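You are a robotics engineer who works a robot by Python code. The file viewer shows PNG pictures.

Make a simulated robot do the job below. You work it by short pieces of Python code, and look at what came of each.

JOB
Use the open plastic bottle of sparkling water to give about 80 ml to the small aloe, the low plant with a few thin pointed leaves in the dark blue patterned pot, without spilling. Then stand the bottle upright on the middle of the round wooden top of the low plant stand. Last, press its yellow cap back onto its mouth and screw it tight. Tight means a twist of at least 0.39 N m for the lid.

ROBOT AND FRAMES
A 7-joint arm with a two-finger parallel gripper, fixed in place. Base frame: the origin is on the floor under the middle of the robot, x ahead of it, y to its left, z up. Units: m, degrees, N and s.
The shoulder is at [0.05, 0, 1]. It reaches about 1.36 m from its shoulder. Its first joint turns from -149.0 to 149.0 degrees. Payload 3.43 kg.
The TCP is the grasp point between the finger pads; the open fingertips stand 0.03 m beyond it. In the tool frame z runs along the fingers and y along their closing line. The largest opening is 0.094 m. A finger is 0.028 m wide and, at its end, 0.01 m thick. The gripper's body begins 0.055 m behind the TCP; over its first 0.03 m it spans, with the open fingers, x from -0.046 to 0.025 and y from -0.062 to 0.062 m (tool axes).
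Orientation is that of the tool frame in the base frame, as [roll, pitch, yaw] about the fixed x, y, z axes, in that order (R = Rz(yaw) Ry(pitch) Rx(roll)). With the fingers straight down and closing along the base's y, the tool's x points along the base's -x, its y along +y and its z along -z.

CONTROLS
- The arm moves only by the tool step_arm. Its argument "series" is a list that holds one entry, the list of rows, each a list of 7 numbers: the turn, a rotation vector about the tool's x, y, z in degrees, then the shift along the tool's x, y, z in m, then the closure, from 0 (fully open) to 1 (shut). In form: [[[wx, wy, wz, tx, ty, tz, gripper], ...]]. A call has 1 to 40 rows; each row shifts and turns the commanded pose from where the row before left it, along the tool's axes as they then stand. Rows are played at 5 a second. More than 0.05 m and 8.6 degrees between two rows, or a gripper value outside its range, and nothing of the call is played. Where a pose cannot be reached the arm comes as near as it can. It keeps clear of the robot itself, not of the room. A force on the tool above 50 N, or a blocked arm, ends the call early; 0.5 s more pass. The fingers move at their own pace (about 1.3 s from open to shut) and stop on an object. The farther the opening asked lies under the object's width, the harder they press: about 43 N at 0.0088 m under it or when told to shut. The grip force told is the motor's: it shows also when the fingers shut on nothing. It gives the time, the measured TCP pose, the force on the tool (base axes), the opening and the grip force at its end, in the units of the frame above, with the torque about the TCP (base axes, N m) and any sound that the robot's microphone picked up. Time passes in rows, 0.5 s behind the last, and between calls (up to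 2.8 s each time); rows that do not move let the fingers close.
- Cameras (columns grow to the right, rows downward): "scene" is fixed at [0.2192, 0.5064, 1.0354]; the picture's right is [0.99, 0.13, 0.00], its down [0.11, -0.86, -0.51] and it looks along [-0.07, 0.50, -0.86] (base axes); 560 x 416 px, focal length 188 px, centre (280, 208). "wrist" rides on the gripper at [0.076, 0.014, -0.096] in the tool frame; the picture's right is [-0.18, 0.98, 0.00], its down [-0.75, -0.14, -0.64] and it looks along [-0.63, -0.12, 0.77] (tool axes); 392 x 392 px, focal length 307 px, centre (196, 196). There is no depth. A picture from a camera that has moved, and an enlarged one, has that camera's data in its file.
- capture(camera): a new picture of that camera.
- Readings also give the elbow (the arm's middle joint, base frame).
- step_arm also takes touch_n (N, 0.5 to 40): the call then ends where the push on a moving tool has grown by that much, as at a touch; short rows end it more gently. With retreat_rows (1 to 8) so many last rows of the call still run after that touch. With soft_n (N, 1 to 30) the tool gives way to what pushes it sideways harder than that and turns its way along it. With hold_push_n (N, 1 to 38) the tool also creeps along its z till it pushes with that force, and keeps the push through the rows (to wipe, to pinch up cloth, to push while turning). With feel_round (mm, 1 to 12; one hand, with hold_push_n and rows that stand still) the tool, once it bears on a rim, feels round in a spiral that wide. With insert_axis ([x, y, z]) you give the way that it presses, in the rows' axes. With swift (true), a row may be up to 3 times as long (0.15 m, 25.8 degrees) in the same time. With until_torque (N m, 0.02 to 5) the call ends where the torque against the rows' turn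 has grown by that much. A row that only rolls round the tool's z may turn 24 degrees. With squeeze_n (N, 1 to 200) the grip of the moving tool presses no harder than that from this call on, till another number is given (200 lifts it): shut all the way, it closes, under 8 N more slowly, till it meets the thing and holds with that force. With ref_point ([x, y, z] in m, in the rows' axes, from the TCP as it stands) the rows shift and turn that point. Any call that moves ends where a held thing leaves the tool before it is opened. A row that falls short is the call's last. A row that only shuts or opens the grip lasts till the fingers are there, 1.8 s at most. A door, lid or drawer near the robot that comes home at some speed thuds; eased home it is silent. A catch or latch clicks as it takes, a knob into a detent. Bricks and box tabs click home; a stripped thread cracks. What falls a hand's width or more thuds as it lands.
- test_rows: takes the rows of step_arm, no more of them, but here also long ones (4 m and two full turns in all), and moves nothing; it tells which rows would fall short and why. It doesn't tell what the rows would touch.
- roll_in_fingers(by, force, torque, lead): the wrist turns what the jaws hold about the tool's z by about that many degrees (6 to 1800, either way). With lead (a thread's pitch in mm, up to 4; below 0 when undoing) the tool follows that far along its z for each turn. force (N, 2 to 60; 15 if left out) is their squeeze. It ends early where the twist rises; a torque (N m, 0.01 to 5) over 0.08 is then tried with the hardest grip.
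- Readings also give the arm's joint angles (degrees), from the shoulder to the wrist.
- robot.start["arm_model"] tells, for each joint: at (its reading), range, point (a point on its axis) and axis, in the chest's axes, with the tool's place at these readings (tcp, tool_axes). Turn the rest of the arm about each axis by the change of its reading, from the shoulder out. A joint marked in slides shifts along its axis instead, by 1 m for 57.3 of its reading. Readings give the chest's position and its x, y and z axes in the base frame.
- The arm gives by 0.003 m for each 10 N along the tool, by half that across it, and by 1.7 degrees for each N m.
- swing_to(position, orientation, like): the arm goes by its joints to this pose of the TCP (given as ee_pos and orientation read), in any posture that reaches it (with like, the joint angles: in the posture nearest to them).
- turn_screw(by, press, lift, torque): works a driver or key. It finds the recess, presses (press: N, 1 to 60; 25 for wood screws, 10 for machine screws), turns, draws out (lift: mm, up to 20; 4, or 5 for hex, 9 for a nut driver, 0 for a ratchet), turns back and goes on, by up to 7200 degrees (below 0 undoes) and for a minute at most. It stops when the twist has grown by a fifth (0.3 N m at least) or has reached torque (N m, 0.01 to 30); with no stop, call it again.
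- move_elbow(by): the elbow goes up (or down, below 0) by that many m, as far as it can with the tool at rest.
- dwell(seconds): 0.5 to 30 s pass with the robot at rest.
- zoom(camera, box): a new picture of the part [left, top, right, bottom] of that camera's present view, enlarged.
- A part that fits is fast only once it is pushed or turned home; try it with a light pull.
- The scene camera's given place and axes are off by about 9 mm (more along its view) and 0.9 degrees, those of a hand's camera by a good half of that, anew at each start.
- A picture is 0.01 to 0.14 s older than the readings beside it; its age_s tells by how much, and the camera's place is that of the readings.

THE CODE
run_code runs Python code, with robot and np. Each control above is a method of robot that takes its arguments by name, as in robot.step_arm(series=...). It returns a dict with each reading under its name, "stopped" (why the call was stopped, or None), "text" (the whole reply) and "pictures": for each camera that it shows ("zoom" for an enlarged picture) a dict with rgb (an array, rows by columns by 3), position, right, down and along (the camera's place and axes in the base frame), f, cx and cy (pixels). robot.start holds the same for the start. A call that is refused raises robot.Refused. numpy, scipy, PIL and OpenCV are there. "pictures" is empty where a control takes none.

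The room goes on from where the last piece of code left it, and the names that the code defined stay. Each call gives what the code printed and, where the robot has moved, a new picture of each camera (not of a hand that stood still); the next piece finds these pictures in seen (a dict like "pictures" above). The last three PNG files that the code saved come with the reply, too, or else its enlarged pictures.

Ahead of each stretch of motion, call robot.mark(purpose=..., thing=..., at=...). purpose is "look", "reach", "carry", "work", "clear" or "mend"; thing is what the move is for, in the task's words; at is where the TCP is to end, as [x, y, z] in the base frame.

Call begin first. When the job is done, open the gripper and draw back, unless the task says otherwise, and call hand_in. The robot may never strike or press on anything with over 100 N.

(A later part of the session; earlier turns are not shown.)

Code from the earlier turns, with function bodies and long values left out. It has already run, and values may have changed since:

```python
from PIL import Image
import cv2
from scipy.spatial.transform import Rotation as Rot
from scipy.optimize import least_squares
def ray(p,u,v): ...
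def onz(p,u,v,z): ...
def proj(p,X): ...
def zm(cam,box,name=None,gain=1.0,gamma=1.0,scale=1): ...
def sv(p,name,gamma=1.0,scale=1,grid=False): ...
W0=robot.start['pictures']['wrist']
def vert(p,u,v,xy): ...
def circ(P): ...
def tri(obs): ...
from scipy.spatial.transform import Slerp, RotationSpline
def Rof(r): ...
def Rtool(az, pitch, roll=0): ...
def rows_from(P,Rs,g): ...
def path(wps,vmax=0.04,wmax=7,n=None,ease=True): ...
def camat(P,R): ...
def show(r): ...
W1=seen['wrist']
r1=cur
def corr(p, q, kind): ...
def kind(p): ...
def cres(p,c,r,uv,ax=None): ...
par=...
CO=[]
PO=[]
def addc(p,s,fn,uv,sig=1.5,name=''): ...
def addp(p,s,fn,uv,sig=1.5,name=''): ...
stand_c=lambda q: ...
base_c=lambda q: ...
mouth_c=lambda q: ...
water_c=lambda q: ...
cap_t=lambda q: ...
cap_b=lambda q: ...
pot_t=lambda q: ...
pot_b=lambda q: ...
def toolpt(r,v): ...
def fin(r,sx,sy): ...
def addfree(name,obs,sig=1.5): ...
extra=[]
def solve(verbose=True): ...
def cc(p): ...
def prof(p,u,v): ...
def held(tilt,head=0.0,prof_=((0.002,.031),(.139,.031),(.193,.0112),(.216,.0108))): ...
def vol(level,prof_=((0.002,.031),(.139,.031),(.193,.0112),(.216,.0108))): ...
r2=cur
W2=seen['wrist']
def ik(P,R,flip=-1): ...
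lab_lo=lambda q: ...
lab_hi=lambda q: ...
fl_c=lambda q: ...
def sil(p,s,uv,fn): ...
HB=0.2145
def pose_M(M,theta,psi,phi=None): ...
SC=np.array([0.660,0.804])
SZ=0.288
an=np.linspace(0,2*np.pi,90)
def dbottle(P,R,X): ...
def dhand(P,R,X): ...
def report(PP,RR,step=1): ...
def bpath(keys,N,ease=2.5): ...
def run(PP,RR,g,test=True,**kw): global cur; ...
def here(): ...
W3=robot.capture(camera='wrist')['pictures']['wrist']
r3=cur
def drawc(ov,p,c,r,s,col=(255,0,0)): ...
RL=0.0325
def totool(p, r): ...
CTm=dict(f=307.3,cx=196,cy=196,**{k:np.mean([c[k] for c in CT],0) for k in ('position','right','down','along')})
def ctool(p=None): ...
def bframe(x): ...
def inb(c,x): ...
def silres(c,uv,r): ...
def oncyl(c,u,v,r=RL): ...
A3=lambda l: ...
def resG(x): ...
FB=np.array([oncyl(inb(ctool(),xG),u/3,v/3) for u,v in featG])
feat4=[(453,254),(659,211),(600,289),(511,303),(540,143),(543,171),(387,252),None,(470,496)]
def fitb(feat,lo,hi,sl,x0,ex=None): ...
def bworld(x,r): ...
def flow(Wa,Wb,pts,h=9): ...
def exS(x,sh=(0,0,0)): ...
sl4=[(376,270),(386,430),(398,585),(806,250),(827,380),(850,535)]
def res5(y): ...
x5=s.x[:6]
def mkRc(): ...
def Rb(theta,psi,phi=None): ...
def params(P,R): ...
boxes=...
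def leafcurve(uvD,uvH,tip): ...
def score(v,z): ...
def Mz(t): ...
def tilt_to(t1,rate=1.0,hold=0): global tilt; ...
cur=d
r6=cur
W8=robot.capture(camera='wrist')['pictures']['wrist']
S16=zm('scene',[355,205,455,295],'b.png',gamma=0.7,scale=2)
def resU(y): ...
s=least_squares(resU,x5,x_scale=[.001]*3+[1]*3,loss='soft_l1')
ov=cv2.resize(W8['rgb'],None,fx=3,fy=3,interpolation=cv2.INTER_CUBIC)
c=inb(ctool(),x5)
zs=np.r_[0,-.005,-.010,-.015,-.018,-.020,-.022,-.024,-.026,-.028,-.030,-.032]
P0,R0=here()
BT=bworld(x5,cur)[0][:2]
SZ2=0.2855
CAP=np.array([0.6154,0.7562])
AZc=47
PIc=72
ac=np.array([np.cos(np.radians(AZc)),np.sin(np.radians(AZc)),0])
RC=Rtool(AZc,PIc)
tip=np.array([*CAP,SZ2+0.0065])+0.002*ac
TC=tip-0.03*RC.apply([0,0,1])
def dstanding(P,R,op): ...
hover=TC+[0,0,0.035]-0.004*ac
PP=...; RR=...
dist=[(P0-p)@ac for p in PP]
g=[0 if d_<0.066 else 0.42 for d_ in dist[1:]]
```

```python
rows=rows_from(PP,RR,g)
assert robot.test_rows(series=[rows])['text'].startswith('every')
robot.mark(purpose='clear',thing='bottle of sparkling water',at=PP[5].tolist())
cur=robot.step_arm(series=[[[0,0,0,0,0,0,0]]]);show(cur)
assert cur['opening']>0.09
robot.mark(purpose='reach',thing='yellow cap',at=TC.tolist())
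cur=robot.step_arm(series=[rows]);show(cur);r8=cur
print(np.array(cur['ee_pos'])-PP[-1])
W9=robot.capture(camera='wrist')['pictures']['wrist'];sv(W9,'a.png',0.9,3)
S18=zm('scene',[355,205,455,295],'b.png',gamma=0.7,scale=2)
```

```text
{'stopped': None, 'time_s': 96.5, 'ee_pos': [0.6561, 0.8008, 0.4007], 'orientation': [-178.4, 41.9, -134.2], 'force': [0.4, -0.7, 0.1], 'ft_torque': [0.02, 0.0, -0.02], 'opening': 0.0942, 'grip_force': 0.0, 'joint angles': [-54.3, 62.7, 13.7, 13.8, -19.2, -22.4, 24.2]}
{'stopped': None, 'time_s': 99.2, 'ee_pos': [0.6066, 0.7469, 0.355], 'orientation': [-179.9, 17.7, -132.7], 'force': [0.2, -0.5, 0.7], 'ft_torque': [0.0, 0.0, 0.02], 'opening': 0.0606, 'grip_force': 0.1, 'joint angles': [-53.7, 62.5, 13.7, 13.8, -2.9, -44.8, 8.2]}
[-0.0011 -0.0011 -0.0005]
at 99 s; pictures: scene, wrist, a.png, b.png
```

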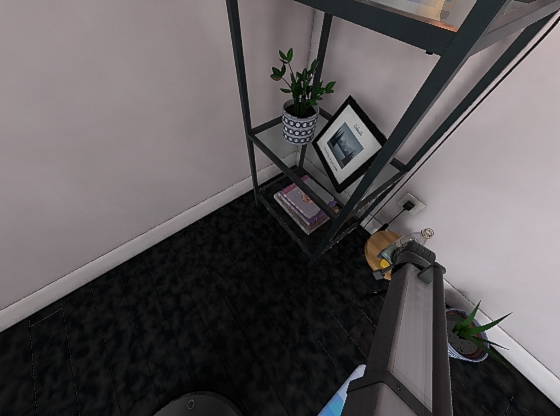

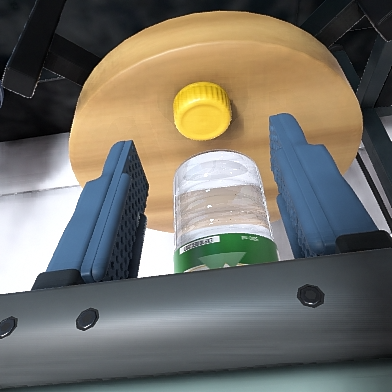

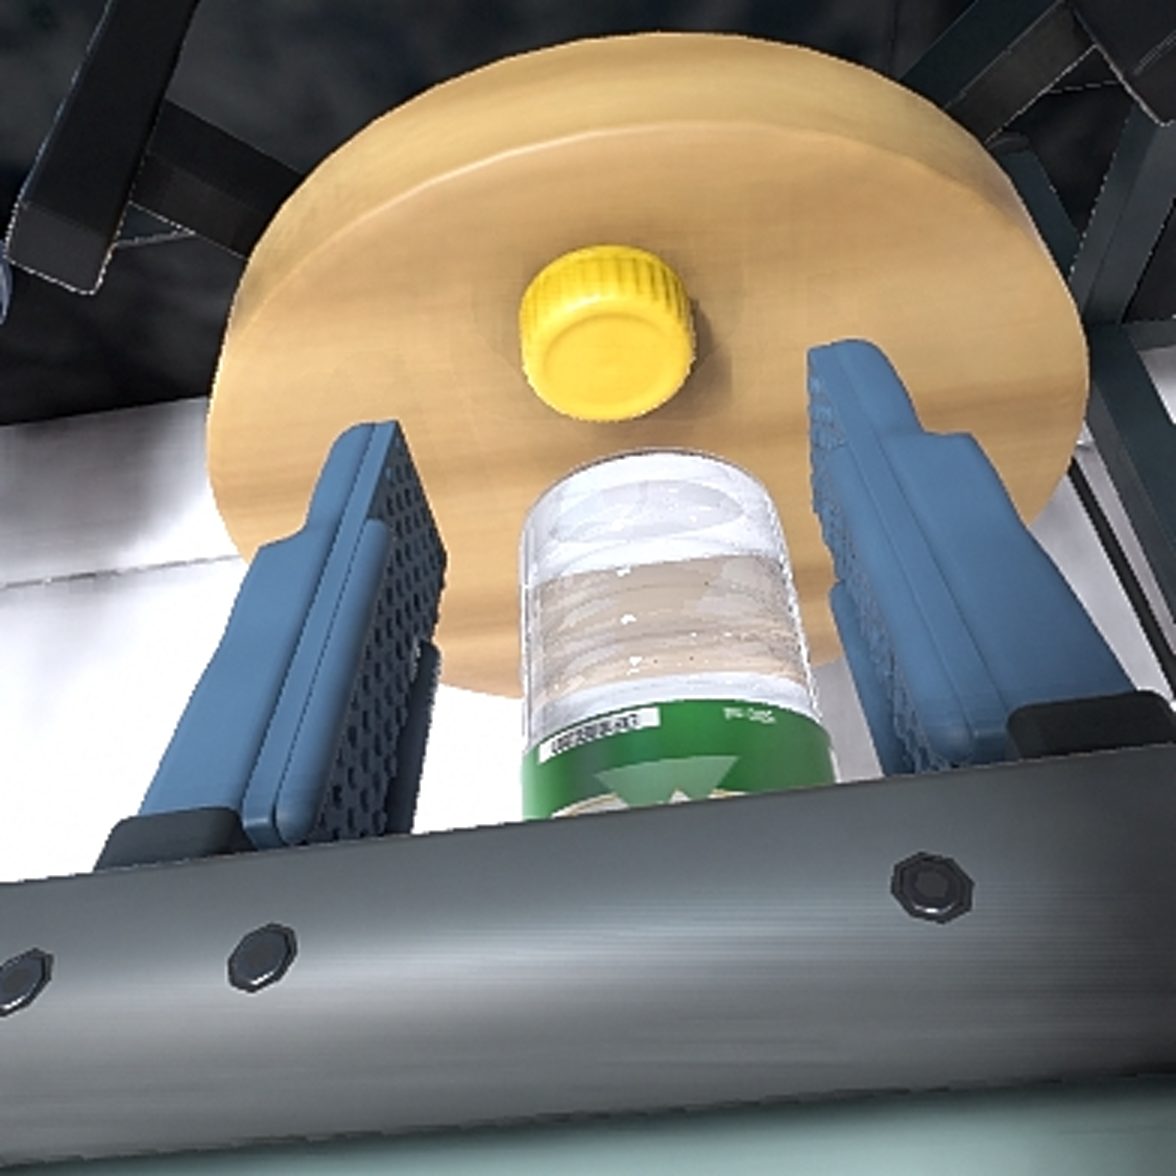

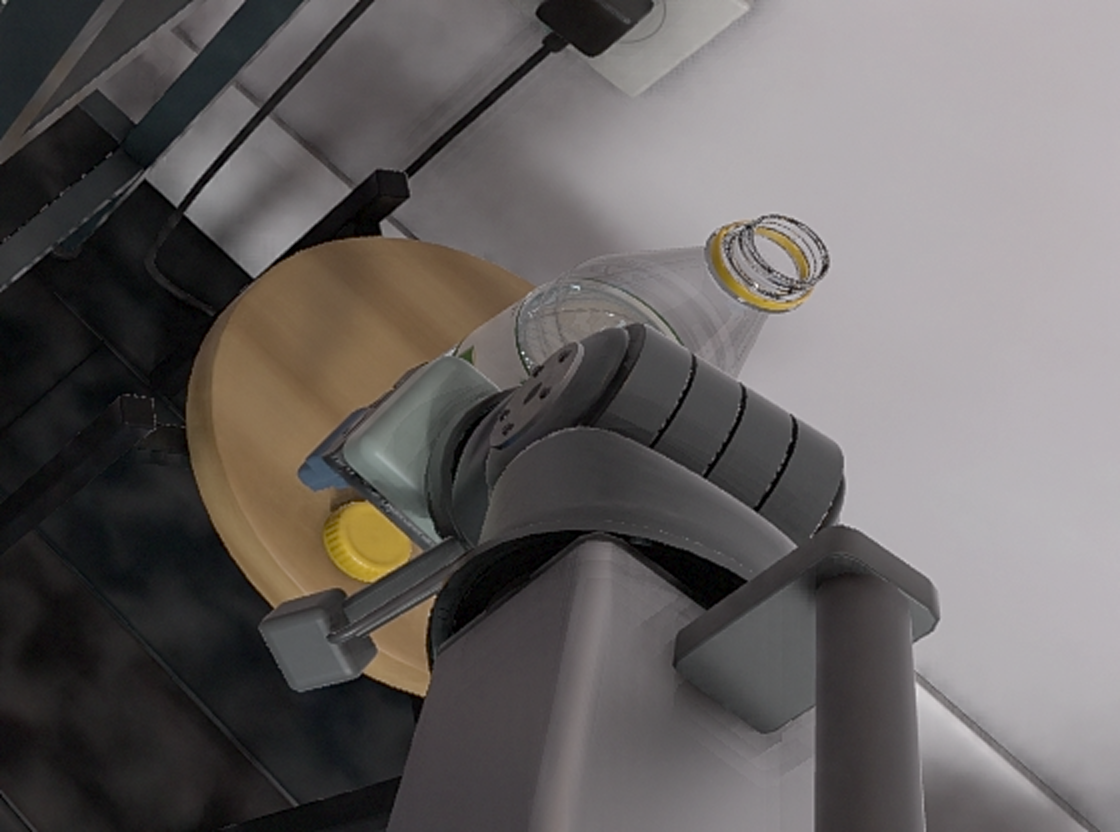

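```python
Z1=zm('wrist',[160,70,245,155],'a.png',scale=3)
Z2=zm('wrist',[160,140,295,275],'b.png',scale=3)
S19=zm('scene',[405,215,445,250],'c.png',gamma=0.8,scale=2)
print(totool(W9,r8)['position'])
```

```text
[ 0.0785  0.0141 -0.0986]
at 99 s; pictures: a.png, b.png, c.png
```

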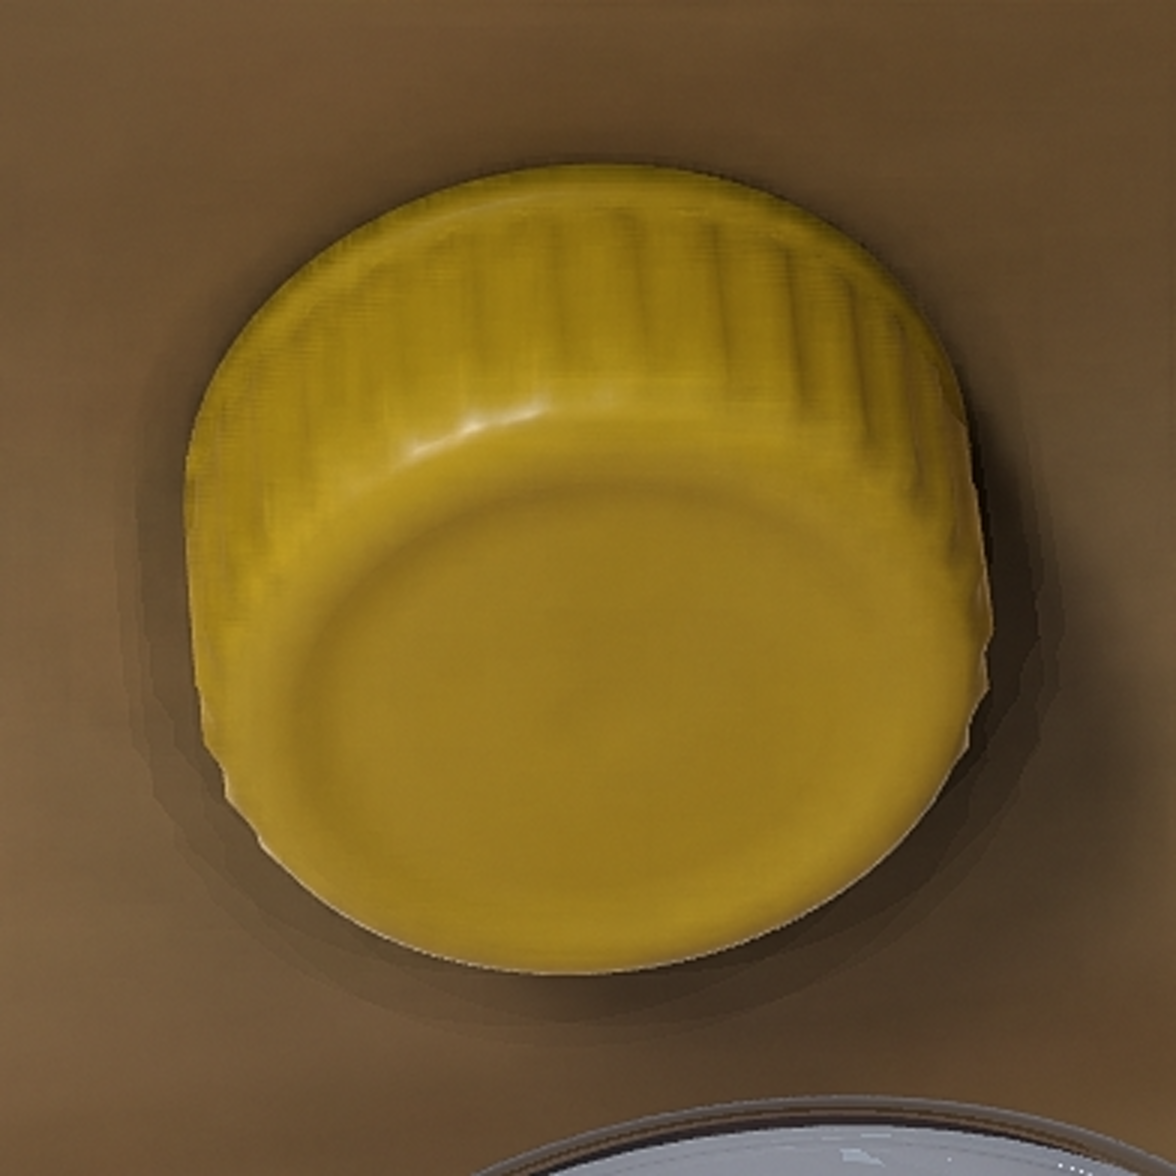

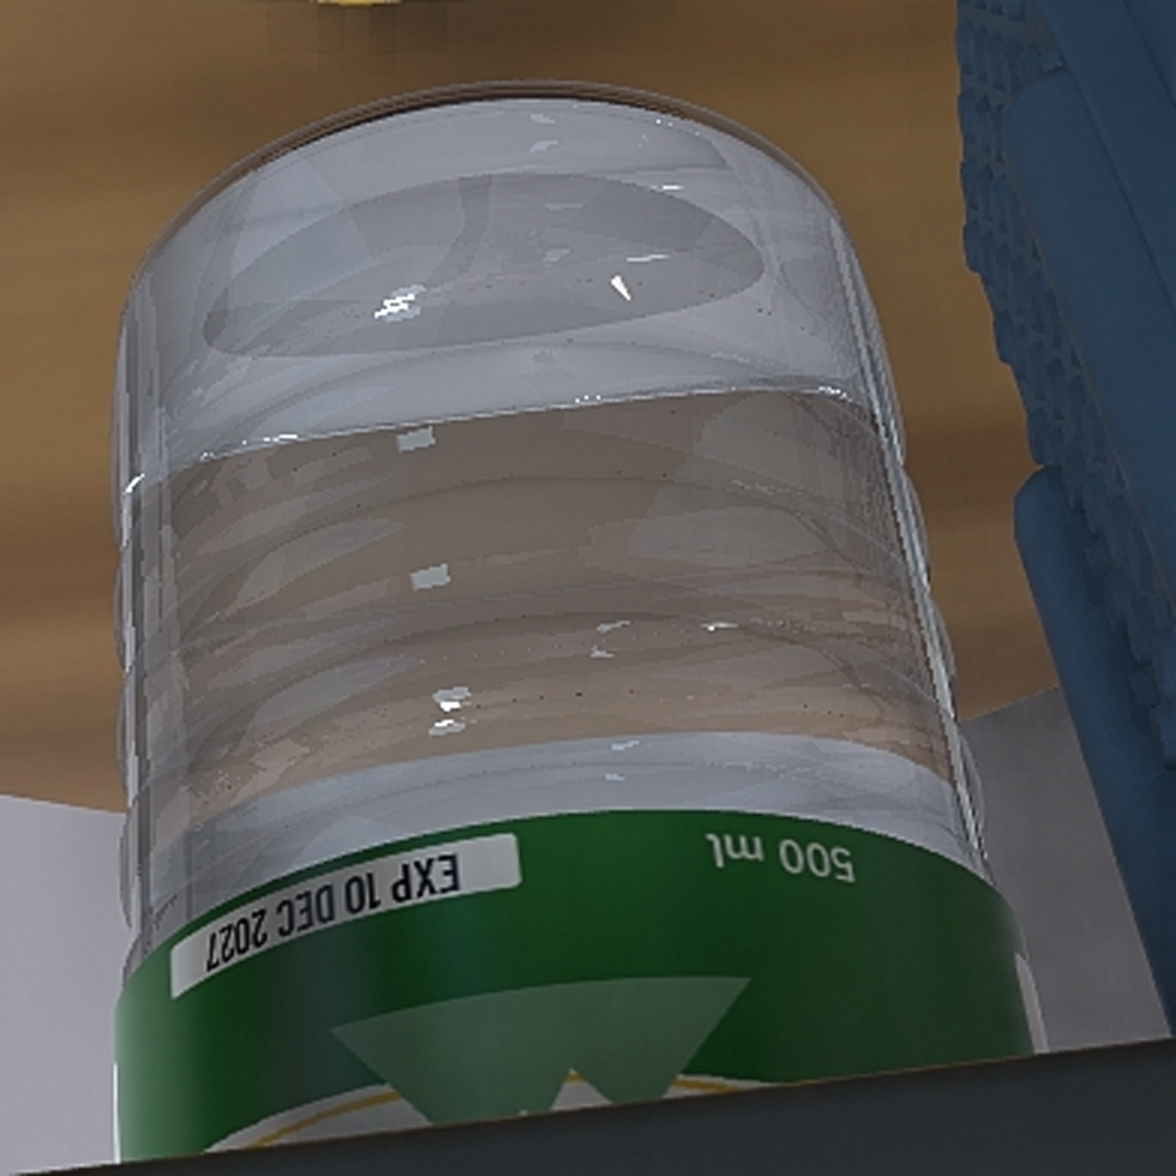

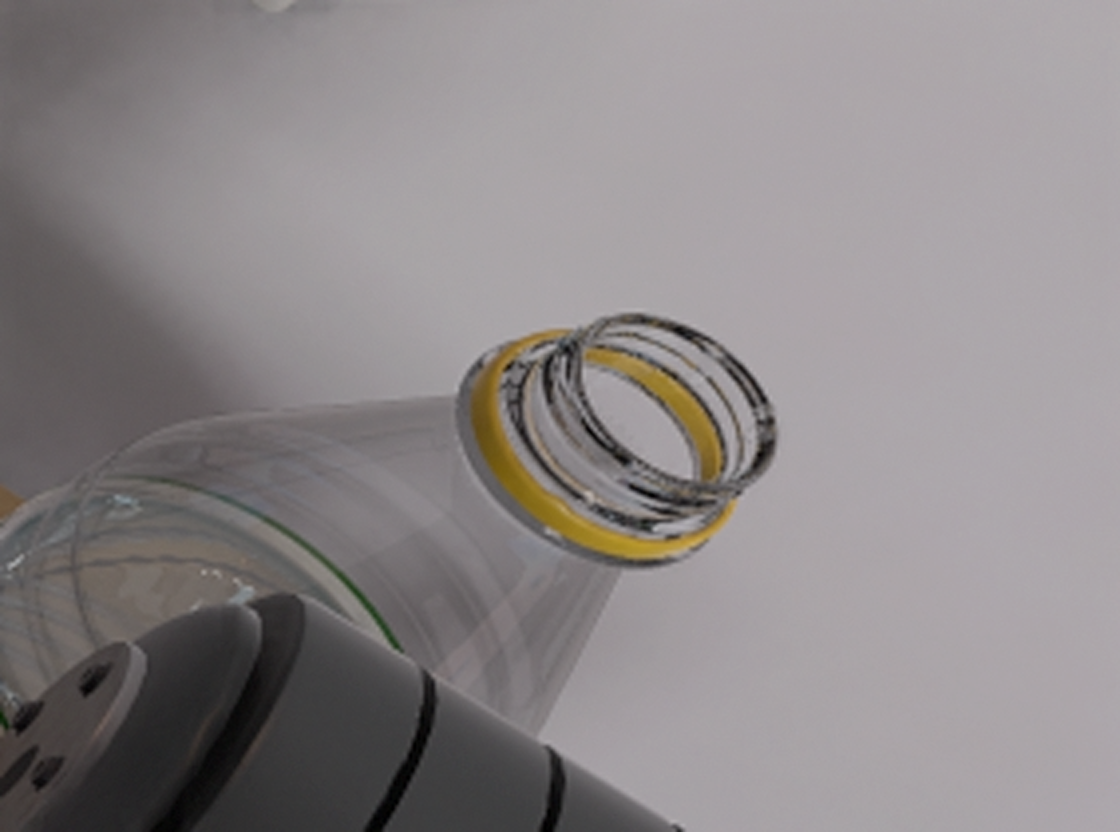

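```python
ST=[(W0,robot.start),(W1,r1),(W2,r2),(W3,r3),(W8,r6),(W9,r8)]
def station(p):
    d=[np.linalg.norm(w['position']-p['position']) for w,r in ST];i=int(np.argmin(d));return i if d[i]<2e-3 else None
corr0=corr
def tpose(i,q):
    r=ST[i][1];n=q.get('n%d'%i,np.zeros(6));return np.array(r['ee_pos'])+n[:3],Rot.from_rotvec(np.radians(n[3:]))*Rof(r)
def corr(p,q,kd):
    if kd=='sc' or station(p) is None: return corr0(p,q,kd)
    c=corr0(CTm,q,'wr');P,R=tpose(station(p),q);m=R.as_matrix()
    return dict(f=p['f'],cx=p['cx'],cy=p['cy'],position=P+m@c['position'],right=m@c['right'],down=m@c['down'],along=m@c['along'])
for i in range(len(ST)):
    par['n%d'%i]=np.zeros(6);extra.append(lambda q,i=i:q['n%d'%i]/[.001,.001,.001,.15,.15,.15])
def fin2(i,sx,sy,op=None):
    def f(q):
        P,R=tpose(i,q);return P+R.apply([sx*q['fa'][0],sy*(q['fa'][2]+(0 if op is None else (op-.0938)/2)),q['fa'][1]])
    return f
rep=dict(fl1=fin2(1,1,-1),fl2=fin2(1,-1,-1),fr1=fin2(1,1,1),fr2=fin2(1,-1,1),sg1=fin2(1,-1,-1),sg2=fin2(1,-1,1),h1=fin2(0,-1,-1),h2=fin2(0,-1,1),sg3=fin2(2,-1,-1),sg4=fin2(2,-1,1))
PO[:]=[(p,uv,rep.get(n,fn),sig,n) for p,uv,fn,sig,n in PO]
addp(W9,3,fin2(5,1,-1,.0606),(398,420),1,'w9a');addp(W9,3,fin2(5,1,1,.0606),(808,349),1,'w9b');addp(W9,3,fin2(5,-1,-1,.0606),(448,556),1,'w9c')
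addc(W3,3,lab_lo,[(313,238),(450,208),(600,178),(822,138)],sig=.8,name='llo3');addc(W3,3,lab_hi,[(420,612),(480,640),(570,647),(680,629),(790,590),(845,550)],sig=.8,name='lhi3')
extra.append(sil(W3,3,[(315,243),(352,380),(410,590),(824,145),(835,340),(848,535)],lambda q:(q['bot'],q['label'][2])))
addp(W3,3,lambda q:q['m1'],(432,333),.8,'m1');addp(W3,3,lambda q:q['m2'],(672,289),.8,'m2')
addc(W8,3,stand_c,[(92,2),(160,50),(235,90),(300,116),(365,133),(778,80),(830,48),(893,2)],sig=.8,name='st8')
addc(W9,3,stand_c,[(207,440),(215,505),(248,562),(445,685),(515,697),(822,665),(1030,522),(1072,455),(1088,380),(1070,290),(990,195),(850,137),(690,120),(560,135),(400,195),(280,285)],sig=1,name='st9')
par['cap2']=[.0148]
cap_t2=lambda q:([q['cap'][0],q['cap'][1],q['stand'][2]+q['cap'][2]-0.001],q['cap2'][0])
CO[:]=[(p,uv,cap_t2 if n in('capFt','capBt') else fn,sig,n) for p,uv,fn,sig,n in CO]
addc(Z1,3,cap_b,[(186,480),(215,375),(320,258),(460,184),(600,164),(750,185),(880,262),(960,390)],name='capZb')
addc(Z1,3,cap_t2,[(275,857),(400,945),(560,975),(720,950),(860,880),(930,805)],name='capZt')
par['bot2']=BT.copy()
addc(Z2,3,lambda q:([*q['bot2'],q['stand'][2]+0.004],q['rb'][0]),[(140,265),(220,180),(370,103),(530,80),(690,107),(800,168),(850,235)],sig=2,name='base2')
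addc(Z2,3,lambda q:([*q['bot2'],q['stand'][2]+q['label'][0]],q['label'][2]),[(125,990),(200,915),(350,853),(520,817),(700,810),(860,835),(980,878)],name='llo2')
extra.append(sil(Z2,3,[(115,1030),(117,1150),(1015,925),(1048,1045)],lambda q:(q['bot2'],q['label'][2])))
addc(S19,2,lambda q:([*q['bot2'],q['stand'][2]+q['mouth'][0]],q['mouth'][1]),[(572,365),(592,325),(635,311),(700,328),(760,385),(779,435),(760,480),(715,497),(650,480),(595,430)],sig=3,name='mou2')
addc(S19,2,lambda q:([*q['bot2'],q['stand'][2]+q['flange'][0]],q['flange'][1]),[(485,353),(456,405),(470,465),(540,538),(640,570),(690,558)],sig=3,name='fl2_')
solve()
```

```text
sc [ 0.0015  0.0039  0.0092  0.9126  1.1192 -0.5798] +- [0.002  0.0017 0.002  0.1277 0.1635 0.1295]
wr [-0.0039  0.0009  0.001   0.504   0.0441  0.1761] +- [0.0005 0.0007 0.0009 0.1813 0.1602 0.1109]
stand [0.6608 0.8056 0.2858 0.1014] +- [0.001  0.001  0.001  0.0004]
bot [0.6759 0.8202] +- [0.0009 0.0009]
mouth [0.2148 0.0129] +- [0.0008 0.0002]
rb [0.0307] +- [0.0004]
water [0.1413 0.0297] +- [0.0007 0.0004]
cap [0.6167 0.7583 0.0137 0.016 ] +- [0.0009 0.0008 0.0005 0.0002]
pot [0.9646 0.5664 0.1531 0.0875 0.0832] +- [0.0024 0.0014 0.0018 0.0004 0.0015]
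fa [0.0138 0.03   0.0479] +- [0.0002 0.0008 0.0003]
leaf1 [0.9036 0.6277 0.2374] +- [0.0039 0.0017 0.0033]
leaf2 [0.9663 0.6758 0.2709] +- [0.0042 0.002  0.0032]
leaf3 [1.0064 0.6386 0.3227] +- [0.0041 0.0018 0.0029]
leaf4 [1.0087 0.5299 0.2601] +- [0.0042 0.0016 0.0033]
leaf5 [0.971  0.461  0.2911] +- [0.0037 0.0016 0.0029]
leaf6 [0.9045 0.4898 0.3212] +- [0.0033 0.0014 0.0026]
leg1 [0.5286 0.807  0.2811] +- [0.0045 0.0058 0.0058]
leg3 [0.7962 0.8062 0.279 ] +- [0.0071 0.0047 0.0056]
leg4 [0.6587 0.9362 0.2843] +- [0.0057 0.0067 0.0054]
foot2 [0.6616 0.6748] +- [0.0049 0.0039]
label [0.0651 0.1143 0.0324] +- [0.0005 0.0006 0.0001]
flange [0.1989 0.0168] +- [0.0008 0.0002]
m1 [0.6641 0.7903 0.3621] +- [0.0013 0.0011 0.0009]
m2 [0.6454 0.8079 0.362 ] +- [0.0013 0.0013 0.0009]
n0 [-0.0004  0.      0.0004  0.0052 -0.0132 -0.0042] +- [0.0011 0.0009 0.0011 0.1464 0.1423 0.1461]
n1 [ 0.0002 -0.0001  0.0007  0.1437  0.3909 -0.0842] +- [0.0008 0.0008 0.001  0.1462 0.1907 0.14  ]
n2 [ 0.0004 -0.0003 -0.0005  0.0064  0.0106 -0.0123] +- [0.0007 0.0007 0.0008 0.1283 0.1292 0.1443]
n3 [-0.0003  0.0009 -0.0012 -0.0473 -0.0644  0.0113] +- [0.0007 0.0007 0.0008 0.1485 0.1568 0.1489]
n4 [-0.0003 -0.0002 -0.0011 -0.0265  0.019   0.0004] +- [0.0009 0.0008 0.001  0.1416 0.1429 0.15  ]
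n5 [ 0.0004 -0.0001  0.0004  0.0374  0.0259  0.0241] +- [0.0007 0.0006 0.0008 0.1381 0.1365 0.1442]
cap2 [0.0149] +- [0.0003]
bot2 [0.6611 0.8058] +- [0.0009 0.0009]
[('standA', 0.8), ('standF', 0.9), ('baseB', 0.4), ('baseG', 0.2), ('mouthB', 0.3), ('mouthG', 0.4), ('waterB', 0.4), ('waterG', 0.3), ('capFt', 0.6), ('capFb', 0.4), ('capBt', 0.3), ('capBb', 0.6), ('potDt', 0.7), ('potDb', 0.7), ('potHt', 0.3), ('potHb', 1.0), ('lloK', 0.6), ('lhiK', 0.6), ('lloG', 0.7), ('lhiG', 0.4), ('lloB', 0.8), ('lhiB', 0.8), ('watK', 0.6), ('mouK', 0.4), ('flK', 0.5), ('flG', 0.5), ('flB', 0.5), ('llo3', 0.5), ('lhi3', 0.7), ('st8', 0.4), ('st9', 0.6), ('capZb', 0.3), ('capZt', 0.3), ('base2', 0.4), ('llo2', 0.6), ('mou2', 0.3), ('fl2_', 0.3), ('fl1', 0.5), ('fl2', 0.2), ('fr1', 0.1), ('fr2', 0.6), ('sg1', 0.1), ('sg2', 0.4), ('h1', 0.9), ('h2', 1.4), ('leaf1', 0.1), ('leaf1', 0.1), ('leaf2', 0.2), ('leaf2', 0.3), ('leaf3', 0.2), ('leaf3', 0.3), ('leaf4', 0.1), ('leaf4', 0.1), ('leaf5', 0.2), ('leaf5', 0.3), ('leaf6', 0.2), ('leaf6', 0.2), ('leg1', 0.3), ('leg1', 0.1), ('leg3', 0.0), ('leg3', 0.0), ('leg4', 0.1), ('leg4', 0.0), ('foot2', 0.1), ('foot2', 0.1), ('sg3', 0.5), ('sg4', 0.5), ('m1', 0.1), ('m1', 0.6), ('m1', 2.0), ('m2', 0.2), ('m2', 0.1), ('m2', 1.1), ('w9a', 0.3), ('w9b', 0.1), ('w9c', 0.8), ('m1', 0.2), ('m2', 0.2), ('prior', 1.1), ('x', 0.3), ('x', 0.5), ('x', 0.2), ('x', 1.2), ('x', 0.3), ('x', 0.7), ('x', 0.5), ('x', 0.3), ('x', 0.7), ('x', 0.8)]
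at 99 s; pictures: none, as the robot has not moved
```

```python
BT=np.array(par['bot2']);SZ2=par['stand'][2];CAP=np.array(par['cap'][:2])
off=par['n5'][:3]
tip=np.array([*CAP,SZ2+0.0060])+0.0025*ac-off;TC=tip-0.03*RC.apply([0,0,1]);print(TC,dstanding(TC,RC,.06))
P0,R0=here()
fr=[0,.2,.5,.75,.92,1]
PP=np.array([P0+(TC-P0)*np.array([min(1,f_*1.3),min(1,f_*1.3),f_]) for f_ in fr]);RR=Slerp([0,1],Rot.concatenate([R0,RC]))([min(1,f_*1.3) for f_ in fr])
robot.mark(purpose='reach',thing='yellow cap',at=TC.tolist())
run(PP,RR,0.52,touch_n=5)
W10=robot.capture(camera='wrist')['pictures']['wrist'];r9=cur
ov=cv2.resize(W10['rgb'],None,fx=3,fy=3,interpolation=cv2.INTER_CUBIC)
def ctw(r):
    c=corr0(CTm,par,'wr');m=Rof(r).as_matrix();return dict(f=307.3,cx=196,cy=196,position=np.array(r['ee_pos'])+m@c['position'],right=m@c['right'],down=m@c['down'],along=m@c['along'])
drawc(ov,ctw(cur),*cap_b(par),3);drawc(ov,ctw(cur),*cap_t2(par),3,(0,0,255));Image.fromarray(ov).save('a.png')
```

```text
[0.6117 0.7534 0.3199] [0.024, 0.024, 0.029, 0.007, 0.092, 0.042]
{'stopped': None, 'time_s': 101.2, 'ee_pos': [0.6124, 0.7535, 0.3224], 'orientation': [-179.5, 18.2, -133.0], 'force': [-0.9, -0.7, 3.8], 'ft_torque': [0.06, 0.1, 0.0], 'opening': 0.0458, 'grip_force': 0.0, 'joint angles': [-53.8, 60.9, 14.4, 14.5, -3.8, -42.9, 9.2]}
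err [0.0007 0.0001 0.0025] [-0.1779 -0.484  -0.1553]
at 101 s; pictures: scene, wrist, a.png
```

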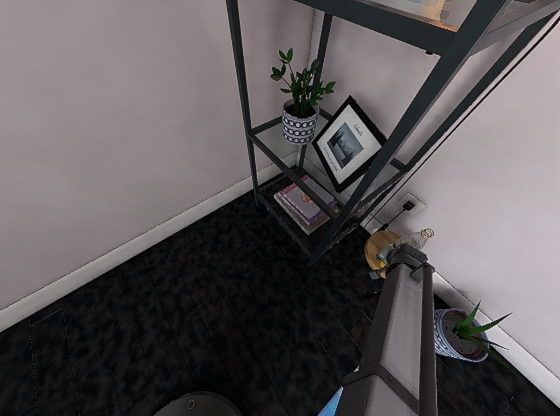

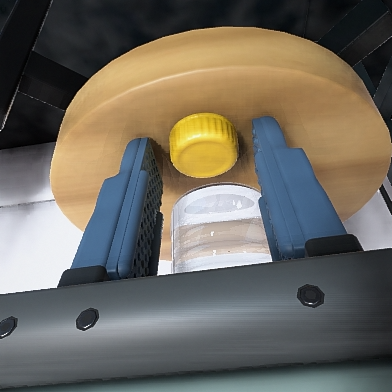

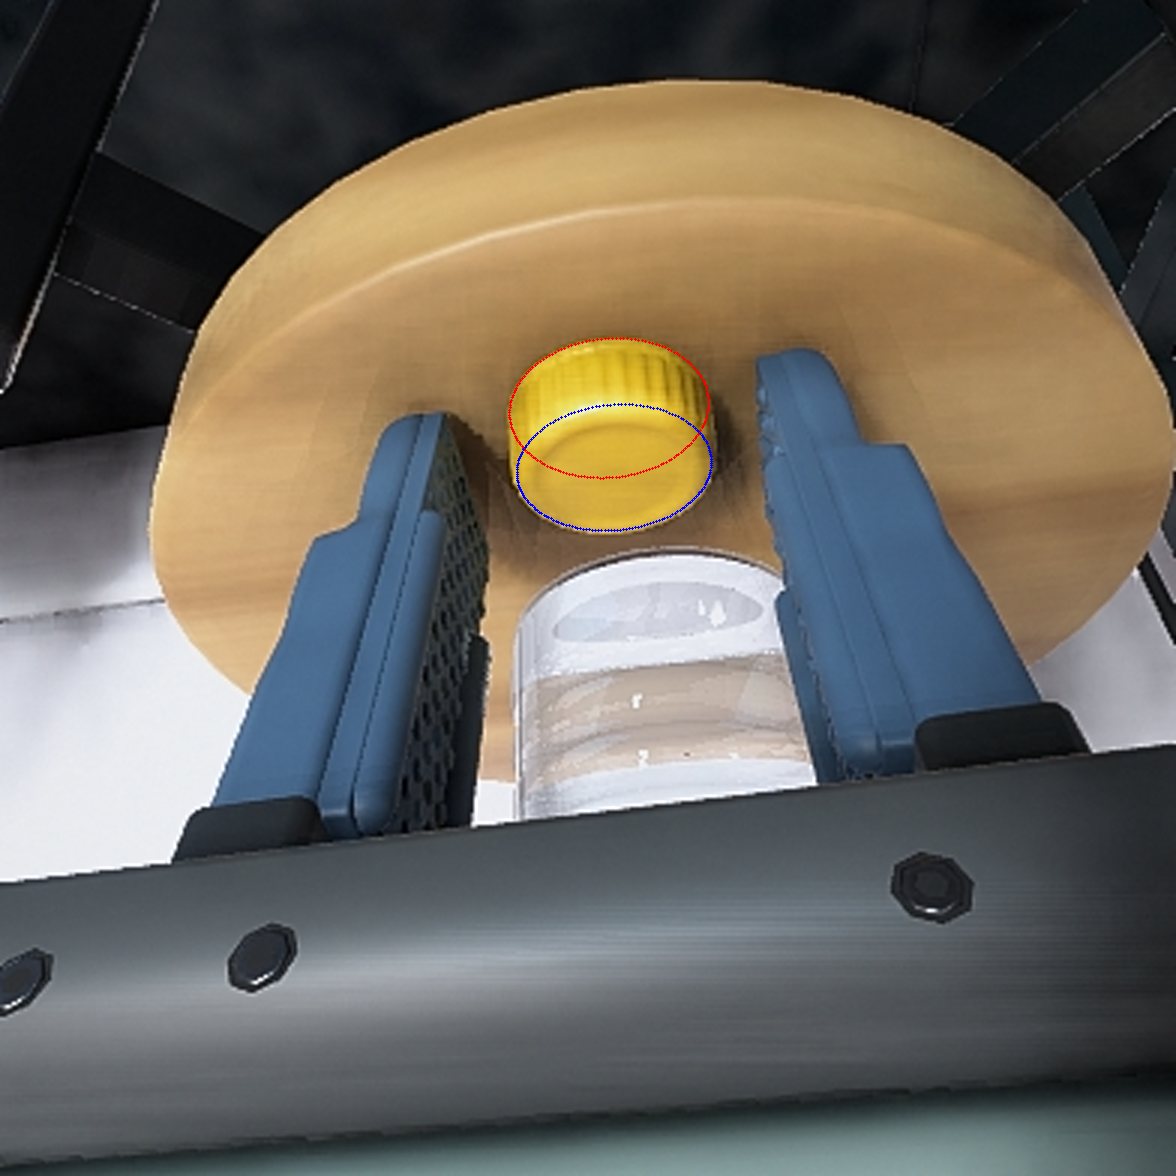

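```python
P0,R0=here()
PP=np.array([P0,P0+[0,0,.001],P0+[0,0,.001]]);RR=Rot.concatenate([R0]*3)
run(PP,RR,[0.52,1],squeeze_n=30);r10=cur
W11=robot.capture(camera='wrist')['pictures']['wrist']
Z3=zm('wrist',[150,90,270,210],'a.png',scale=3)
```

```text
{'stopped': None, 'time_s': 103.2, 'ee_pos': [0.6125, 0.7527, 0.3218], 'orientation': [-179.9, 18.4, -133.3], 'force': [0.7, 0.6, 2.5], 'ft_torque': [0.0, -0.03, -0.04], 'opening': 0.0306, 'grip_force': 26.1, 'joint angles': [-53.7, 60.9, 14.4, 14.5, -3.3, -42.8, 9.0]}
err [ 0.0001 -0.0008 -0.0016] [ 0.4056  0.1403 -0.1744]
at 103 s; pictures: scene, wrist, a.png
```

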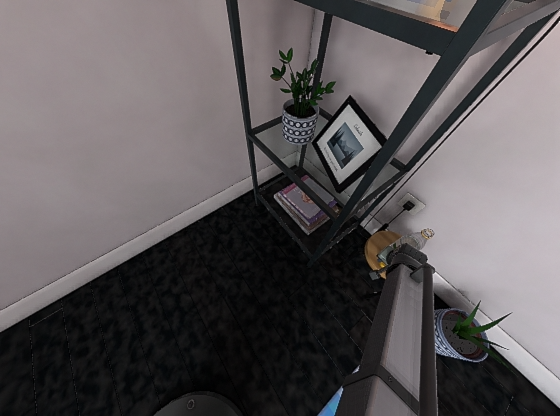

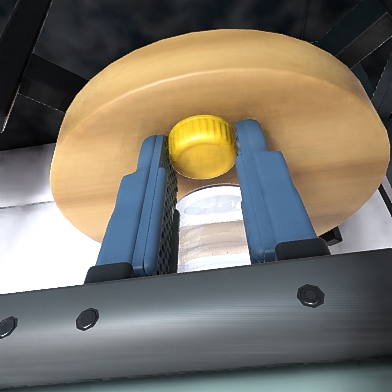

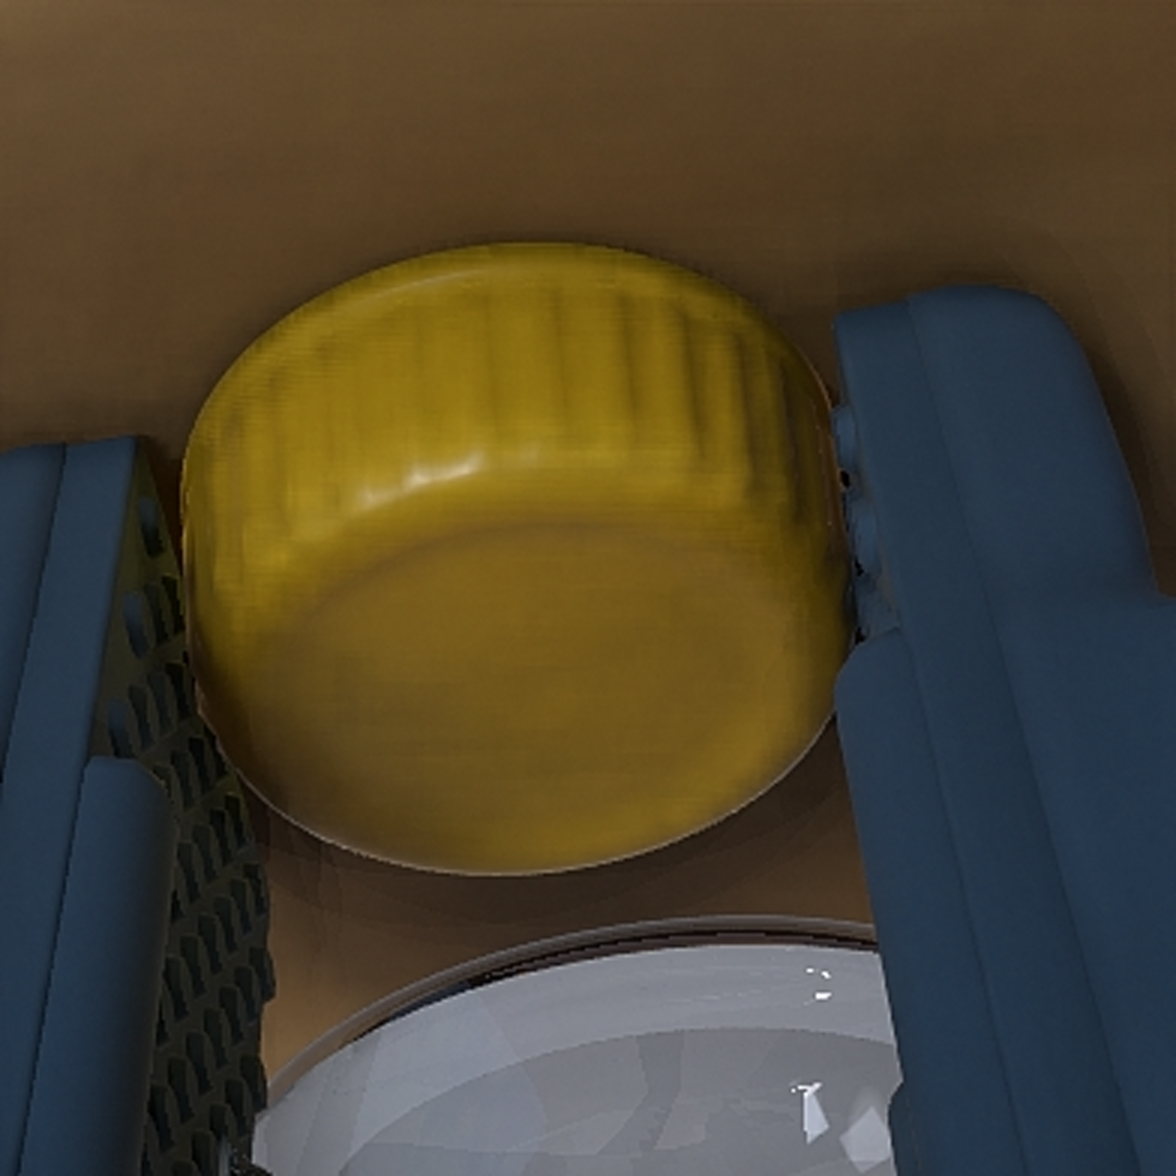

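```python
P0,R0=here()
# cap in the tool frame, from the picture at the grasp
def fitcap(p,s,bot_uv,top_uv,x0,fixdir=None):
    c0=dict(corr0(CTm,par,'wr'));c0.update(f=p['f'],cx=p['cx'],cy=p['cy'])
    def fr(x):
        Rm=Rot.from_euler('zy',[x[4],-x[3]],degrees=True)*Rot.from_matrix([[0,0,-1],[0,1,0],[1,0,0]]);return np.array(x[:3]),Rm
    def res(x):
        o,Rm=fr(x);d=dict(c0);d['position']=Rm.inv().apply(c0['position']-o)
        for k in ('right','down','along'): d[k]=Rm.inv().apply(c0[k])
        return np.r_[cres(d,[0,0,.0005],par['cap'][3],np.array(bot_uv)/s),cres(d,[0,0,par['cap'][2]-.001],par['cap2'][0],np.array(top_uv)/s),(x[3]-x0[3])/(fixdir or 20),(x[4]-x0[4])/1,(x[:3]-np.array(x0[:3]))/.002]
    r=least_squares(res,x0,x_scale=[.001]*3+[1]*2);print(r.x,r.fun.round(1));return r.x,fr(r.x)
cb0=R0.inv().apply(np.array([*CAP,SZ2])-P0);print(cb0,R0.inv().apply([0,0,1]))
capb_uv=[(183,480),(215,385),(300,305),(420,255),(540,241),(660,258),(760,315),(820,390)];capt_uv=[(250,790),(350,850),(500,876),(640,857),(750,805),(820,740)]
xc,(oc,Rcap)=fitcap(Z3,3,capb_uv,capt_uv,[*cb0,71.6,0],fixdir=.5)
MZ=SZ2+par['mouth'][0]
goal=np.array([*BT,MZ+0.011])-R0.apply(oc)
PP,RR=path([(P0,R0),(P0-0.006*ac+[0,0,.06],R0),(P0-0.002*ac+[0,0,.18],R0),(goal-0.03*ac+[0,0,.010],R0),(goal,R0)],vmax=0.03)
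for P,R in zip(PP,RR): print(P.round(3),(P+R.apply(oc)).round(3),round(np.hypot(*((P+R.apply(oc))[:2]-BT)),3),min(dstanding(P,R,.031)))
```

```text
[0.0048 0.0008 0.0364] [-0.3156 -0.0017 -0.9489]
[ 0.0053 -0.0001  0.0347 72.0556  0.4452] [-0.6  0.   0.3  0.3  0.4  0.9 -0.9 -1.1  0.1 -0.3  0.   0.4  0.1  0.8
  0.9  0.4  0.3 -0.4 -0.8]
[0.612 0.753 0.322] [0.617 0.757 0.287] 0.066 0.007
[0.612 0.752 0.327] [0.616 0.756 0.292] 0.067 0.008
[0.61  0.751 0.343] [0.615 0.755 0.308] 0.069 0.01
[0.609 0.749 0.369] [0.613 0.753 0.334] 0.072 0.016
[0.608 0.748 0.395] [0.613 0.753 0.36 ] 0.072 0.023
[0.609 0.749 0.422] [0.613 0.753 0.388] 0.072 0.023
[0.609 0.749 0.449] [0.613 0.753 0.415] 0.071 0.022
[0.61  0.75  0.476] [0.614 0.754 0.441] 0.07 0.029
[0.611 0.751 0.5  ] [0.615 0.755 0.466] 0.068 0.036
[0.617 0.757 0.527] [0.621 0.762 0.493] 0.06 0.031
[0.629 0.771 0.551] [0.633 0.775 0.516] 0.042 0.031
[0.642 0.786 0.555] [0.647 0.79  0.521] 0.021 0.028
[0.653 0.798 0.549] [0.657 0.802 0.515] 0.006 0.018
[0.657 0.802 0.546] [0.661 0.806 0.512] 0.0 0.014
at 103 s; pictures: none, as the robot has not moved
```

```python
robot.mark(purpose='carry',thing='yellow cap',at=goal.tolist())
run(PP,RR,1);r11=cur
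W12=robot.capture(camera='wrist')['pictures']['wrist']
Z4=zm('wrist',[150,70,270,190],'a.png',scale=3)
S20=zm('scene',[400,205,460,255],'b.png',gamma=0.7,scale=2)
```

```text
{'stopped': None, 'time_s': 106.1, 'ee_pos': [0.6559, 0.8037, 0.5462], 'orientation': [-179.9, 18.2, -133.2], 'force': [-0.1, -0.4, 0.0], 'ft_torque': [0.05, 0.01, -0.01], 'opening': 0.0306, 'grip_force': 25.4, 'joint angles': [-53.4, 74.4, 13.7, 13.8, -2.6, -56.3, 7.7]}
err [-0.001   0.0021  0.    ] [-0.1457  0.137   0.1   ]
at 106 s; pictures: scene, wrist, a.png, b.png
```

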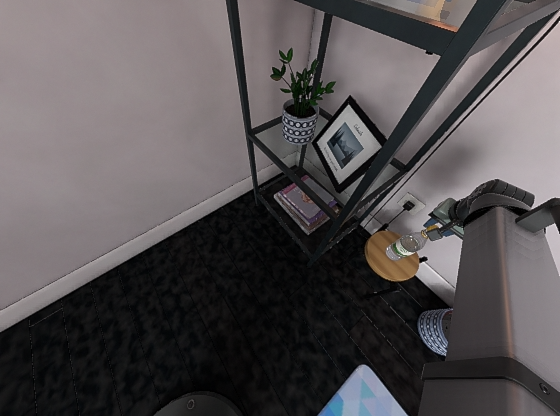

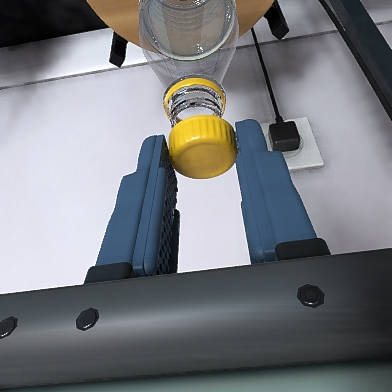

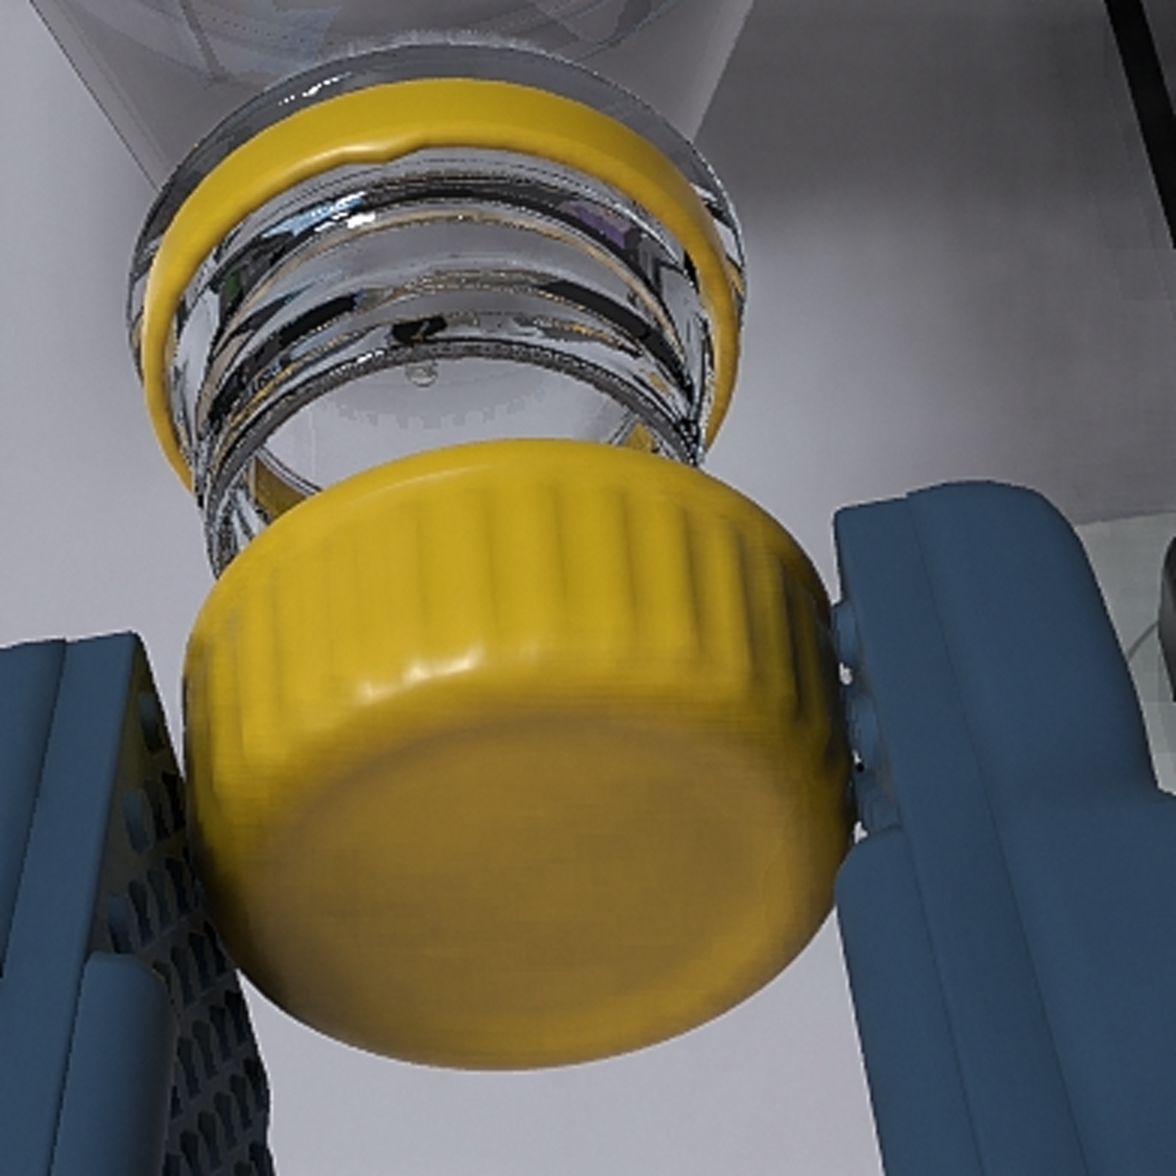

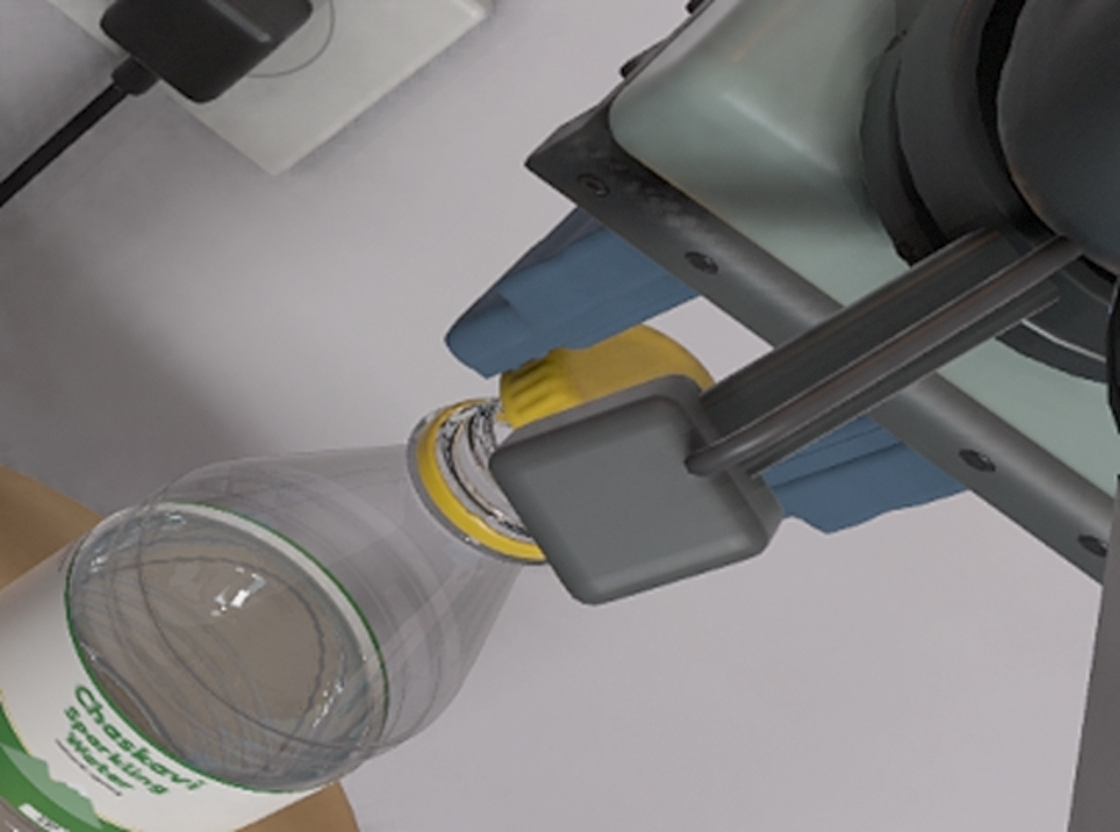

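```python
def camz(p,r):
    c=ctw(r);c.update(f=p['f'],cx=p['cx'],cy=p['cy']);return c
def fitneck(p,r,fl,mo,zsig=.001):
    c=camz(p,r)
    def res(x):
        return np.r_[cres(c,[x[0],x[1],x[2]-(par['mouth'][0]-par['flange'][0])],x[3],np.array(fl)/3)/1.0,(cres(c,x[:3],par['mouth'][1],np.array(mo)/3)/2.5 if mo else []),(x[2]-MZ)/zsig,(x[3]-par['flange'][1])/.0003]
    s=least_squares(res,[*BT,MZ,.0168],x_scale=.001);print('neck',s.x,s.fun.round(1));return s.x
fl4=[(128,330),(133,260),(165,185),(240,108),(340,60),(460,43),(570,60),(670,115),(730,200),(747,270),(740,350)]
mo4=[(205,540),(218,470),(280,390),(380,343),(480,333),(580,352),(660,405),(700,460)]
for zs in (.0002,.001,.01): nk=fitneck(Z4,r11,fl4,mo4,zs)
nk=fitneck(Z4,r11,fl4,mo4)
capw=toolpt(r11,oc);print('cap bottom',capw,'axis',Rof(r11).apply(Rcap.apply([0,0,1])))
dv=nk[:3]-capw;print('neck-cap',dv,'fwd',dv@ac,'left',dv@[-ac[1],ac[0],0])
ov=cv2.resize(Z4['rgb'],None,fx=3,fy=3,interpolation=cv2.INTER_CUBIC);c=camz(Z4,r11)
drawc(ov,c,nk[:3],.0129,3,(255,0,0));drawc(ov,c,[*nk[:2],nk[2]-.0159],nk[3],3,(255,0,0));drawc(ov,c,capw,.016,3,(0,0,255));drawc(ov,c,[*capw[:2],nk[2]-.0159],nk[3],3,(0,255,0));Image.fromarray(ov).save('a.png')
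ov=cv2.resize(S20['rgb'],None,fx=2,fy=2,interpolation=cv2.INTER_CUBIC);c=cc(S20)
drawc(ov,c,[*nk[:2],nk[2]-.0159],nk[3],2,(255,0,0));drawc(ov,c,capw+[0,0,.0005],.016,2,(0,0,255));drawc(ov,c,capw+[0,0,.0127],.0149,2,(0,0,255));Image.fromarray(ov).save('b.png')
```

```text
neck [0.6613 0.8065 0.5005 0.0167] [-0.2 -0.6 -0.3  0.2  0.3  0.4  0.9  0.9 -0.8 -1.   0.3 -0.1 -0.5 -0.4
 -0.6 -1.  -0.9 -1.1 -0.4 -0.1 -0.1]
neck [0.6615 0.8066 0.5002 0.0168] [-0.2 -0.5 -0.3  0.2  0.2  0.4  0.9  0.9 -0.7 -1.   0.3 -0.  -0.5 -0.4
 -0.7 -1.  -0.9 -1.1 -0.3 -0.3  0.1]
neck [0.662  0.8071 0.4994 0.0169] [-0.1 -0.5 -0.3  0.2  0.2  0.4  0.9  0.9 -0.7 -0.9  0.4  0.2 -0.3 -0.3
 -0.7 -1.  -0.9 -1.  -0.1 -0.1  0.4]
neck [0.6615 0.8066 0.5002 0.0168] [-0.2 -0.5 -0.3  0.2  0.2  0.4  0.9  0.9 -0.7 -1.   0.3 -0.  -0.5 -0.4
 -0.7 -1.  -0.9 -1.1 -0.3 -0.3  0.1]
cap bottom [0.6599 0.8078 0.5115] axis [ 0.0014 -0.0074  1.    ]
neck-cap [ 0.0016 -0.0012 -0.0113] fwd 0.00019393771155642276 left -0.001947020274795263
at 106 s; pictures: a.png, b.png
```

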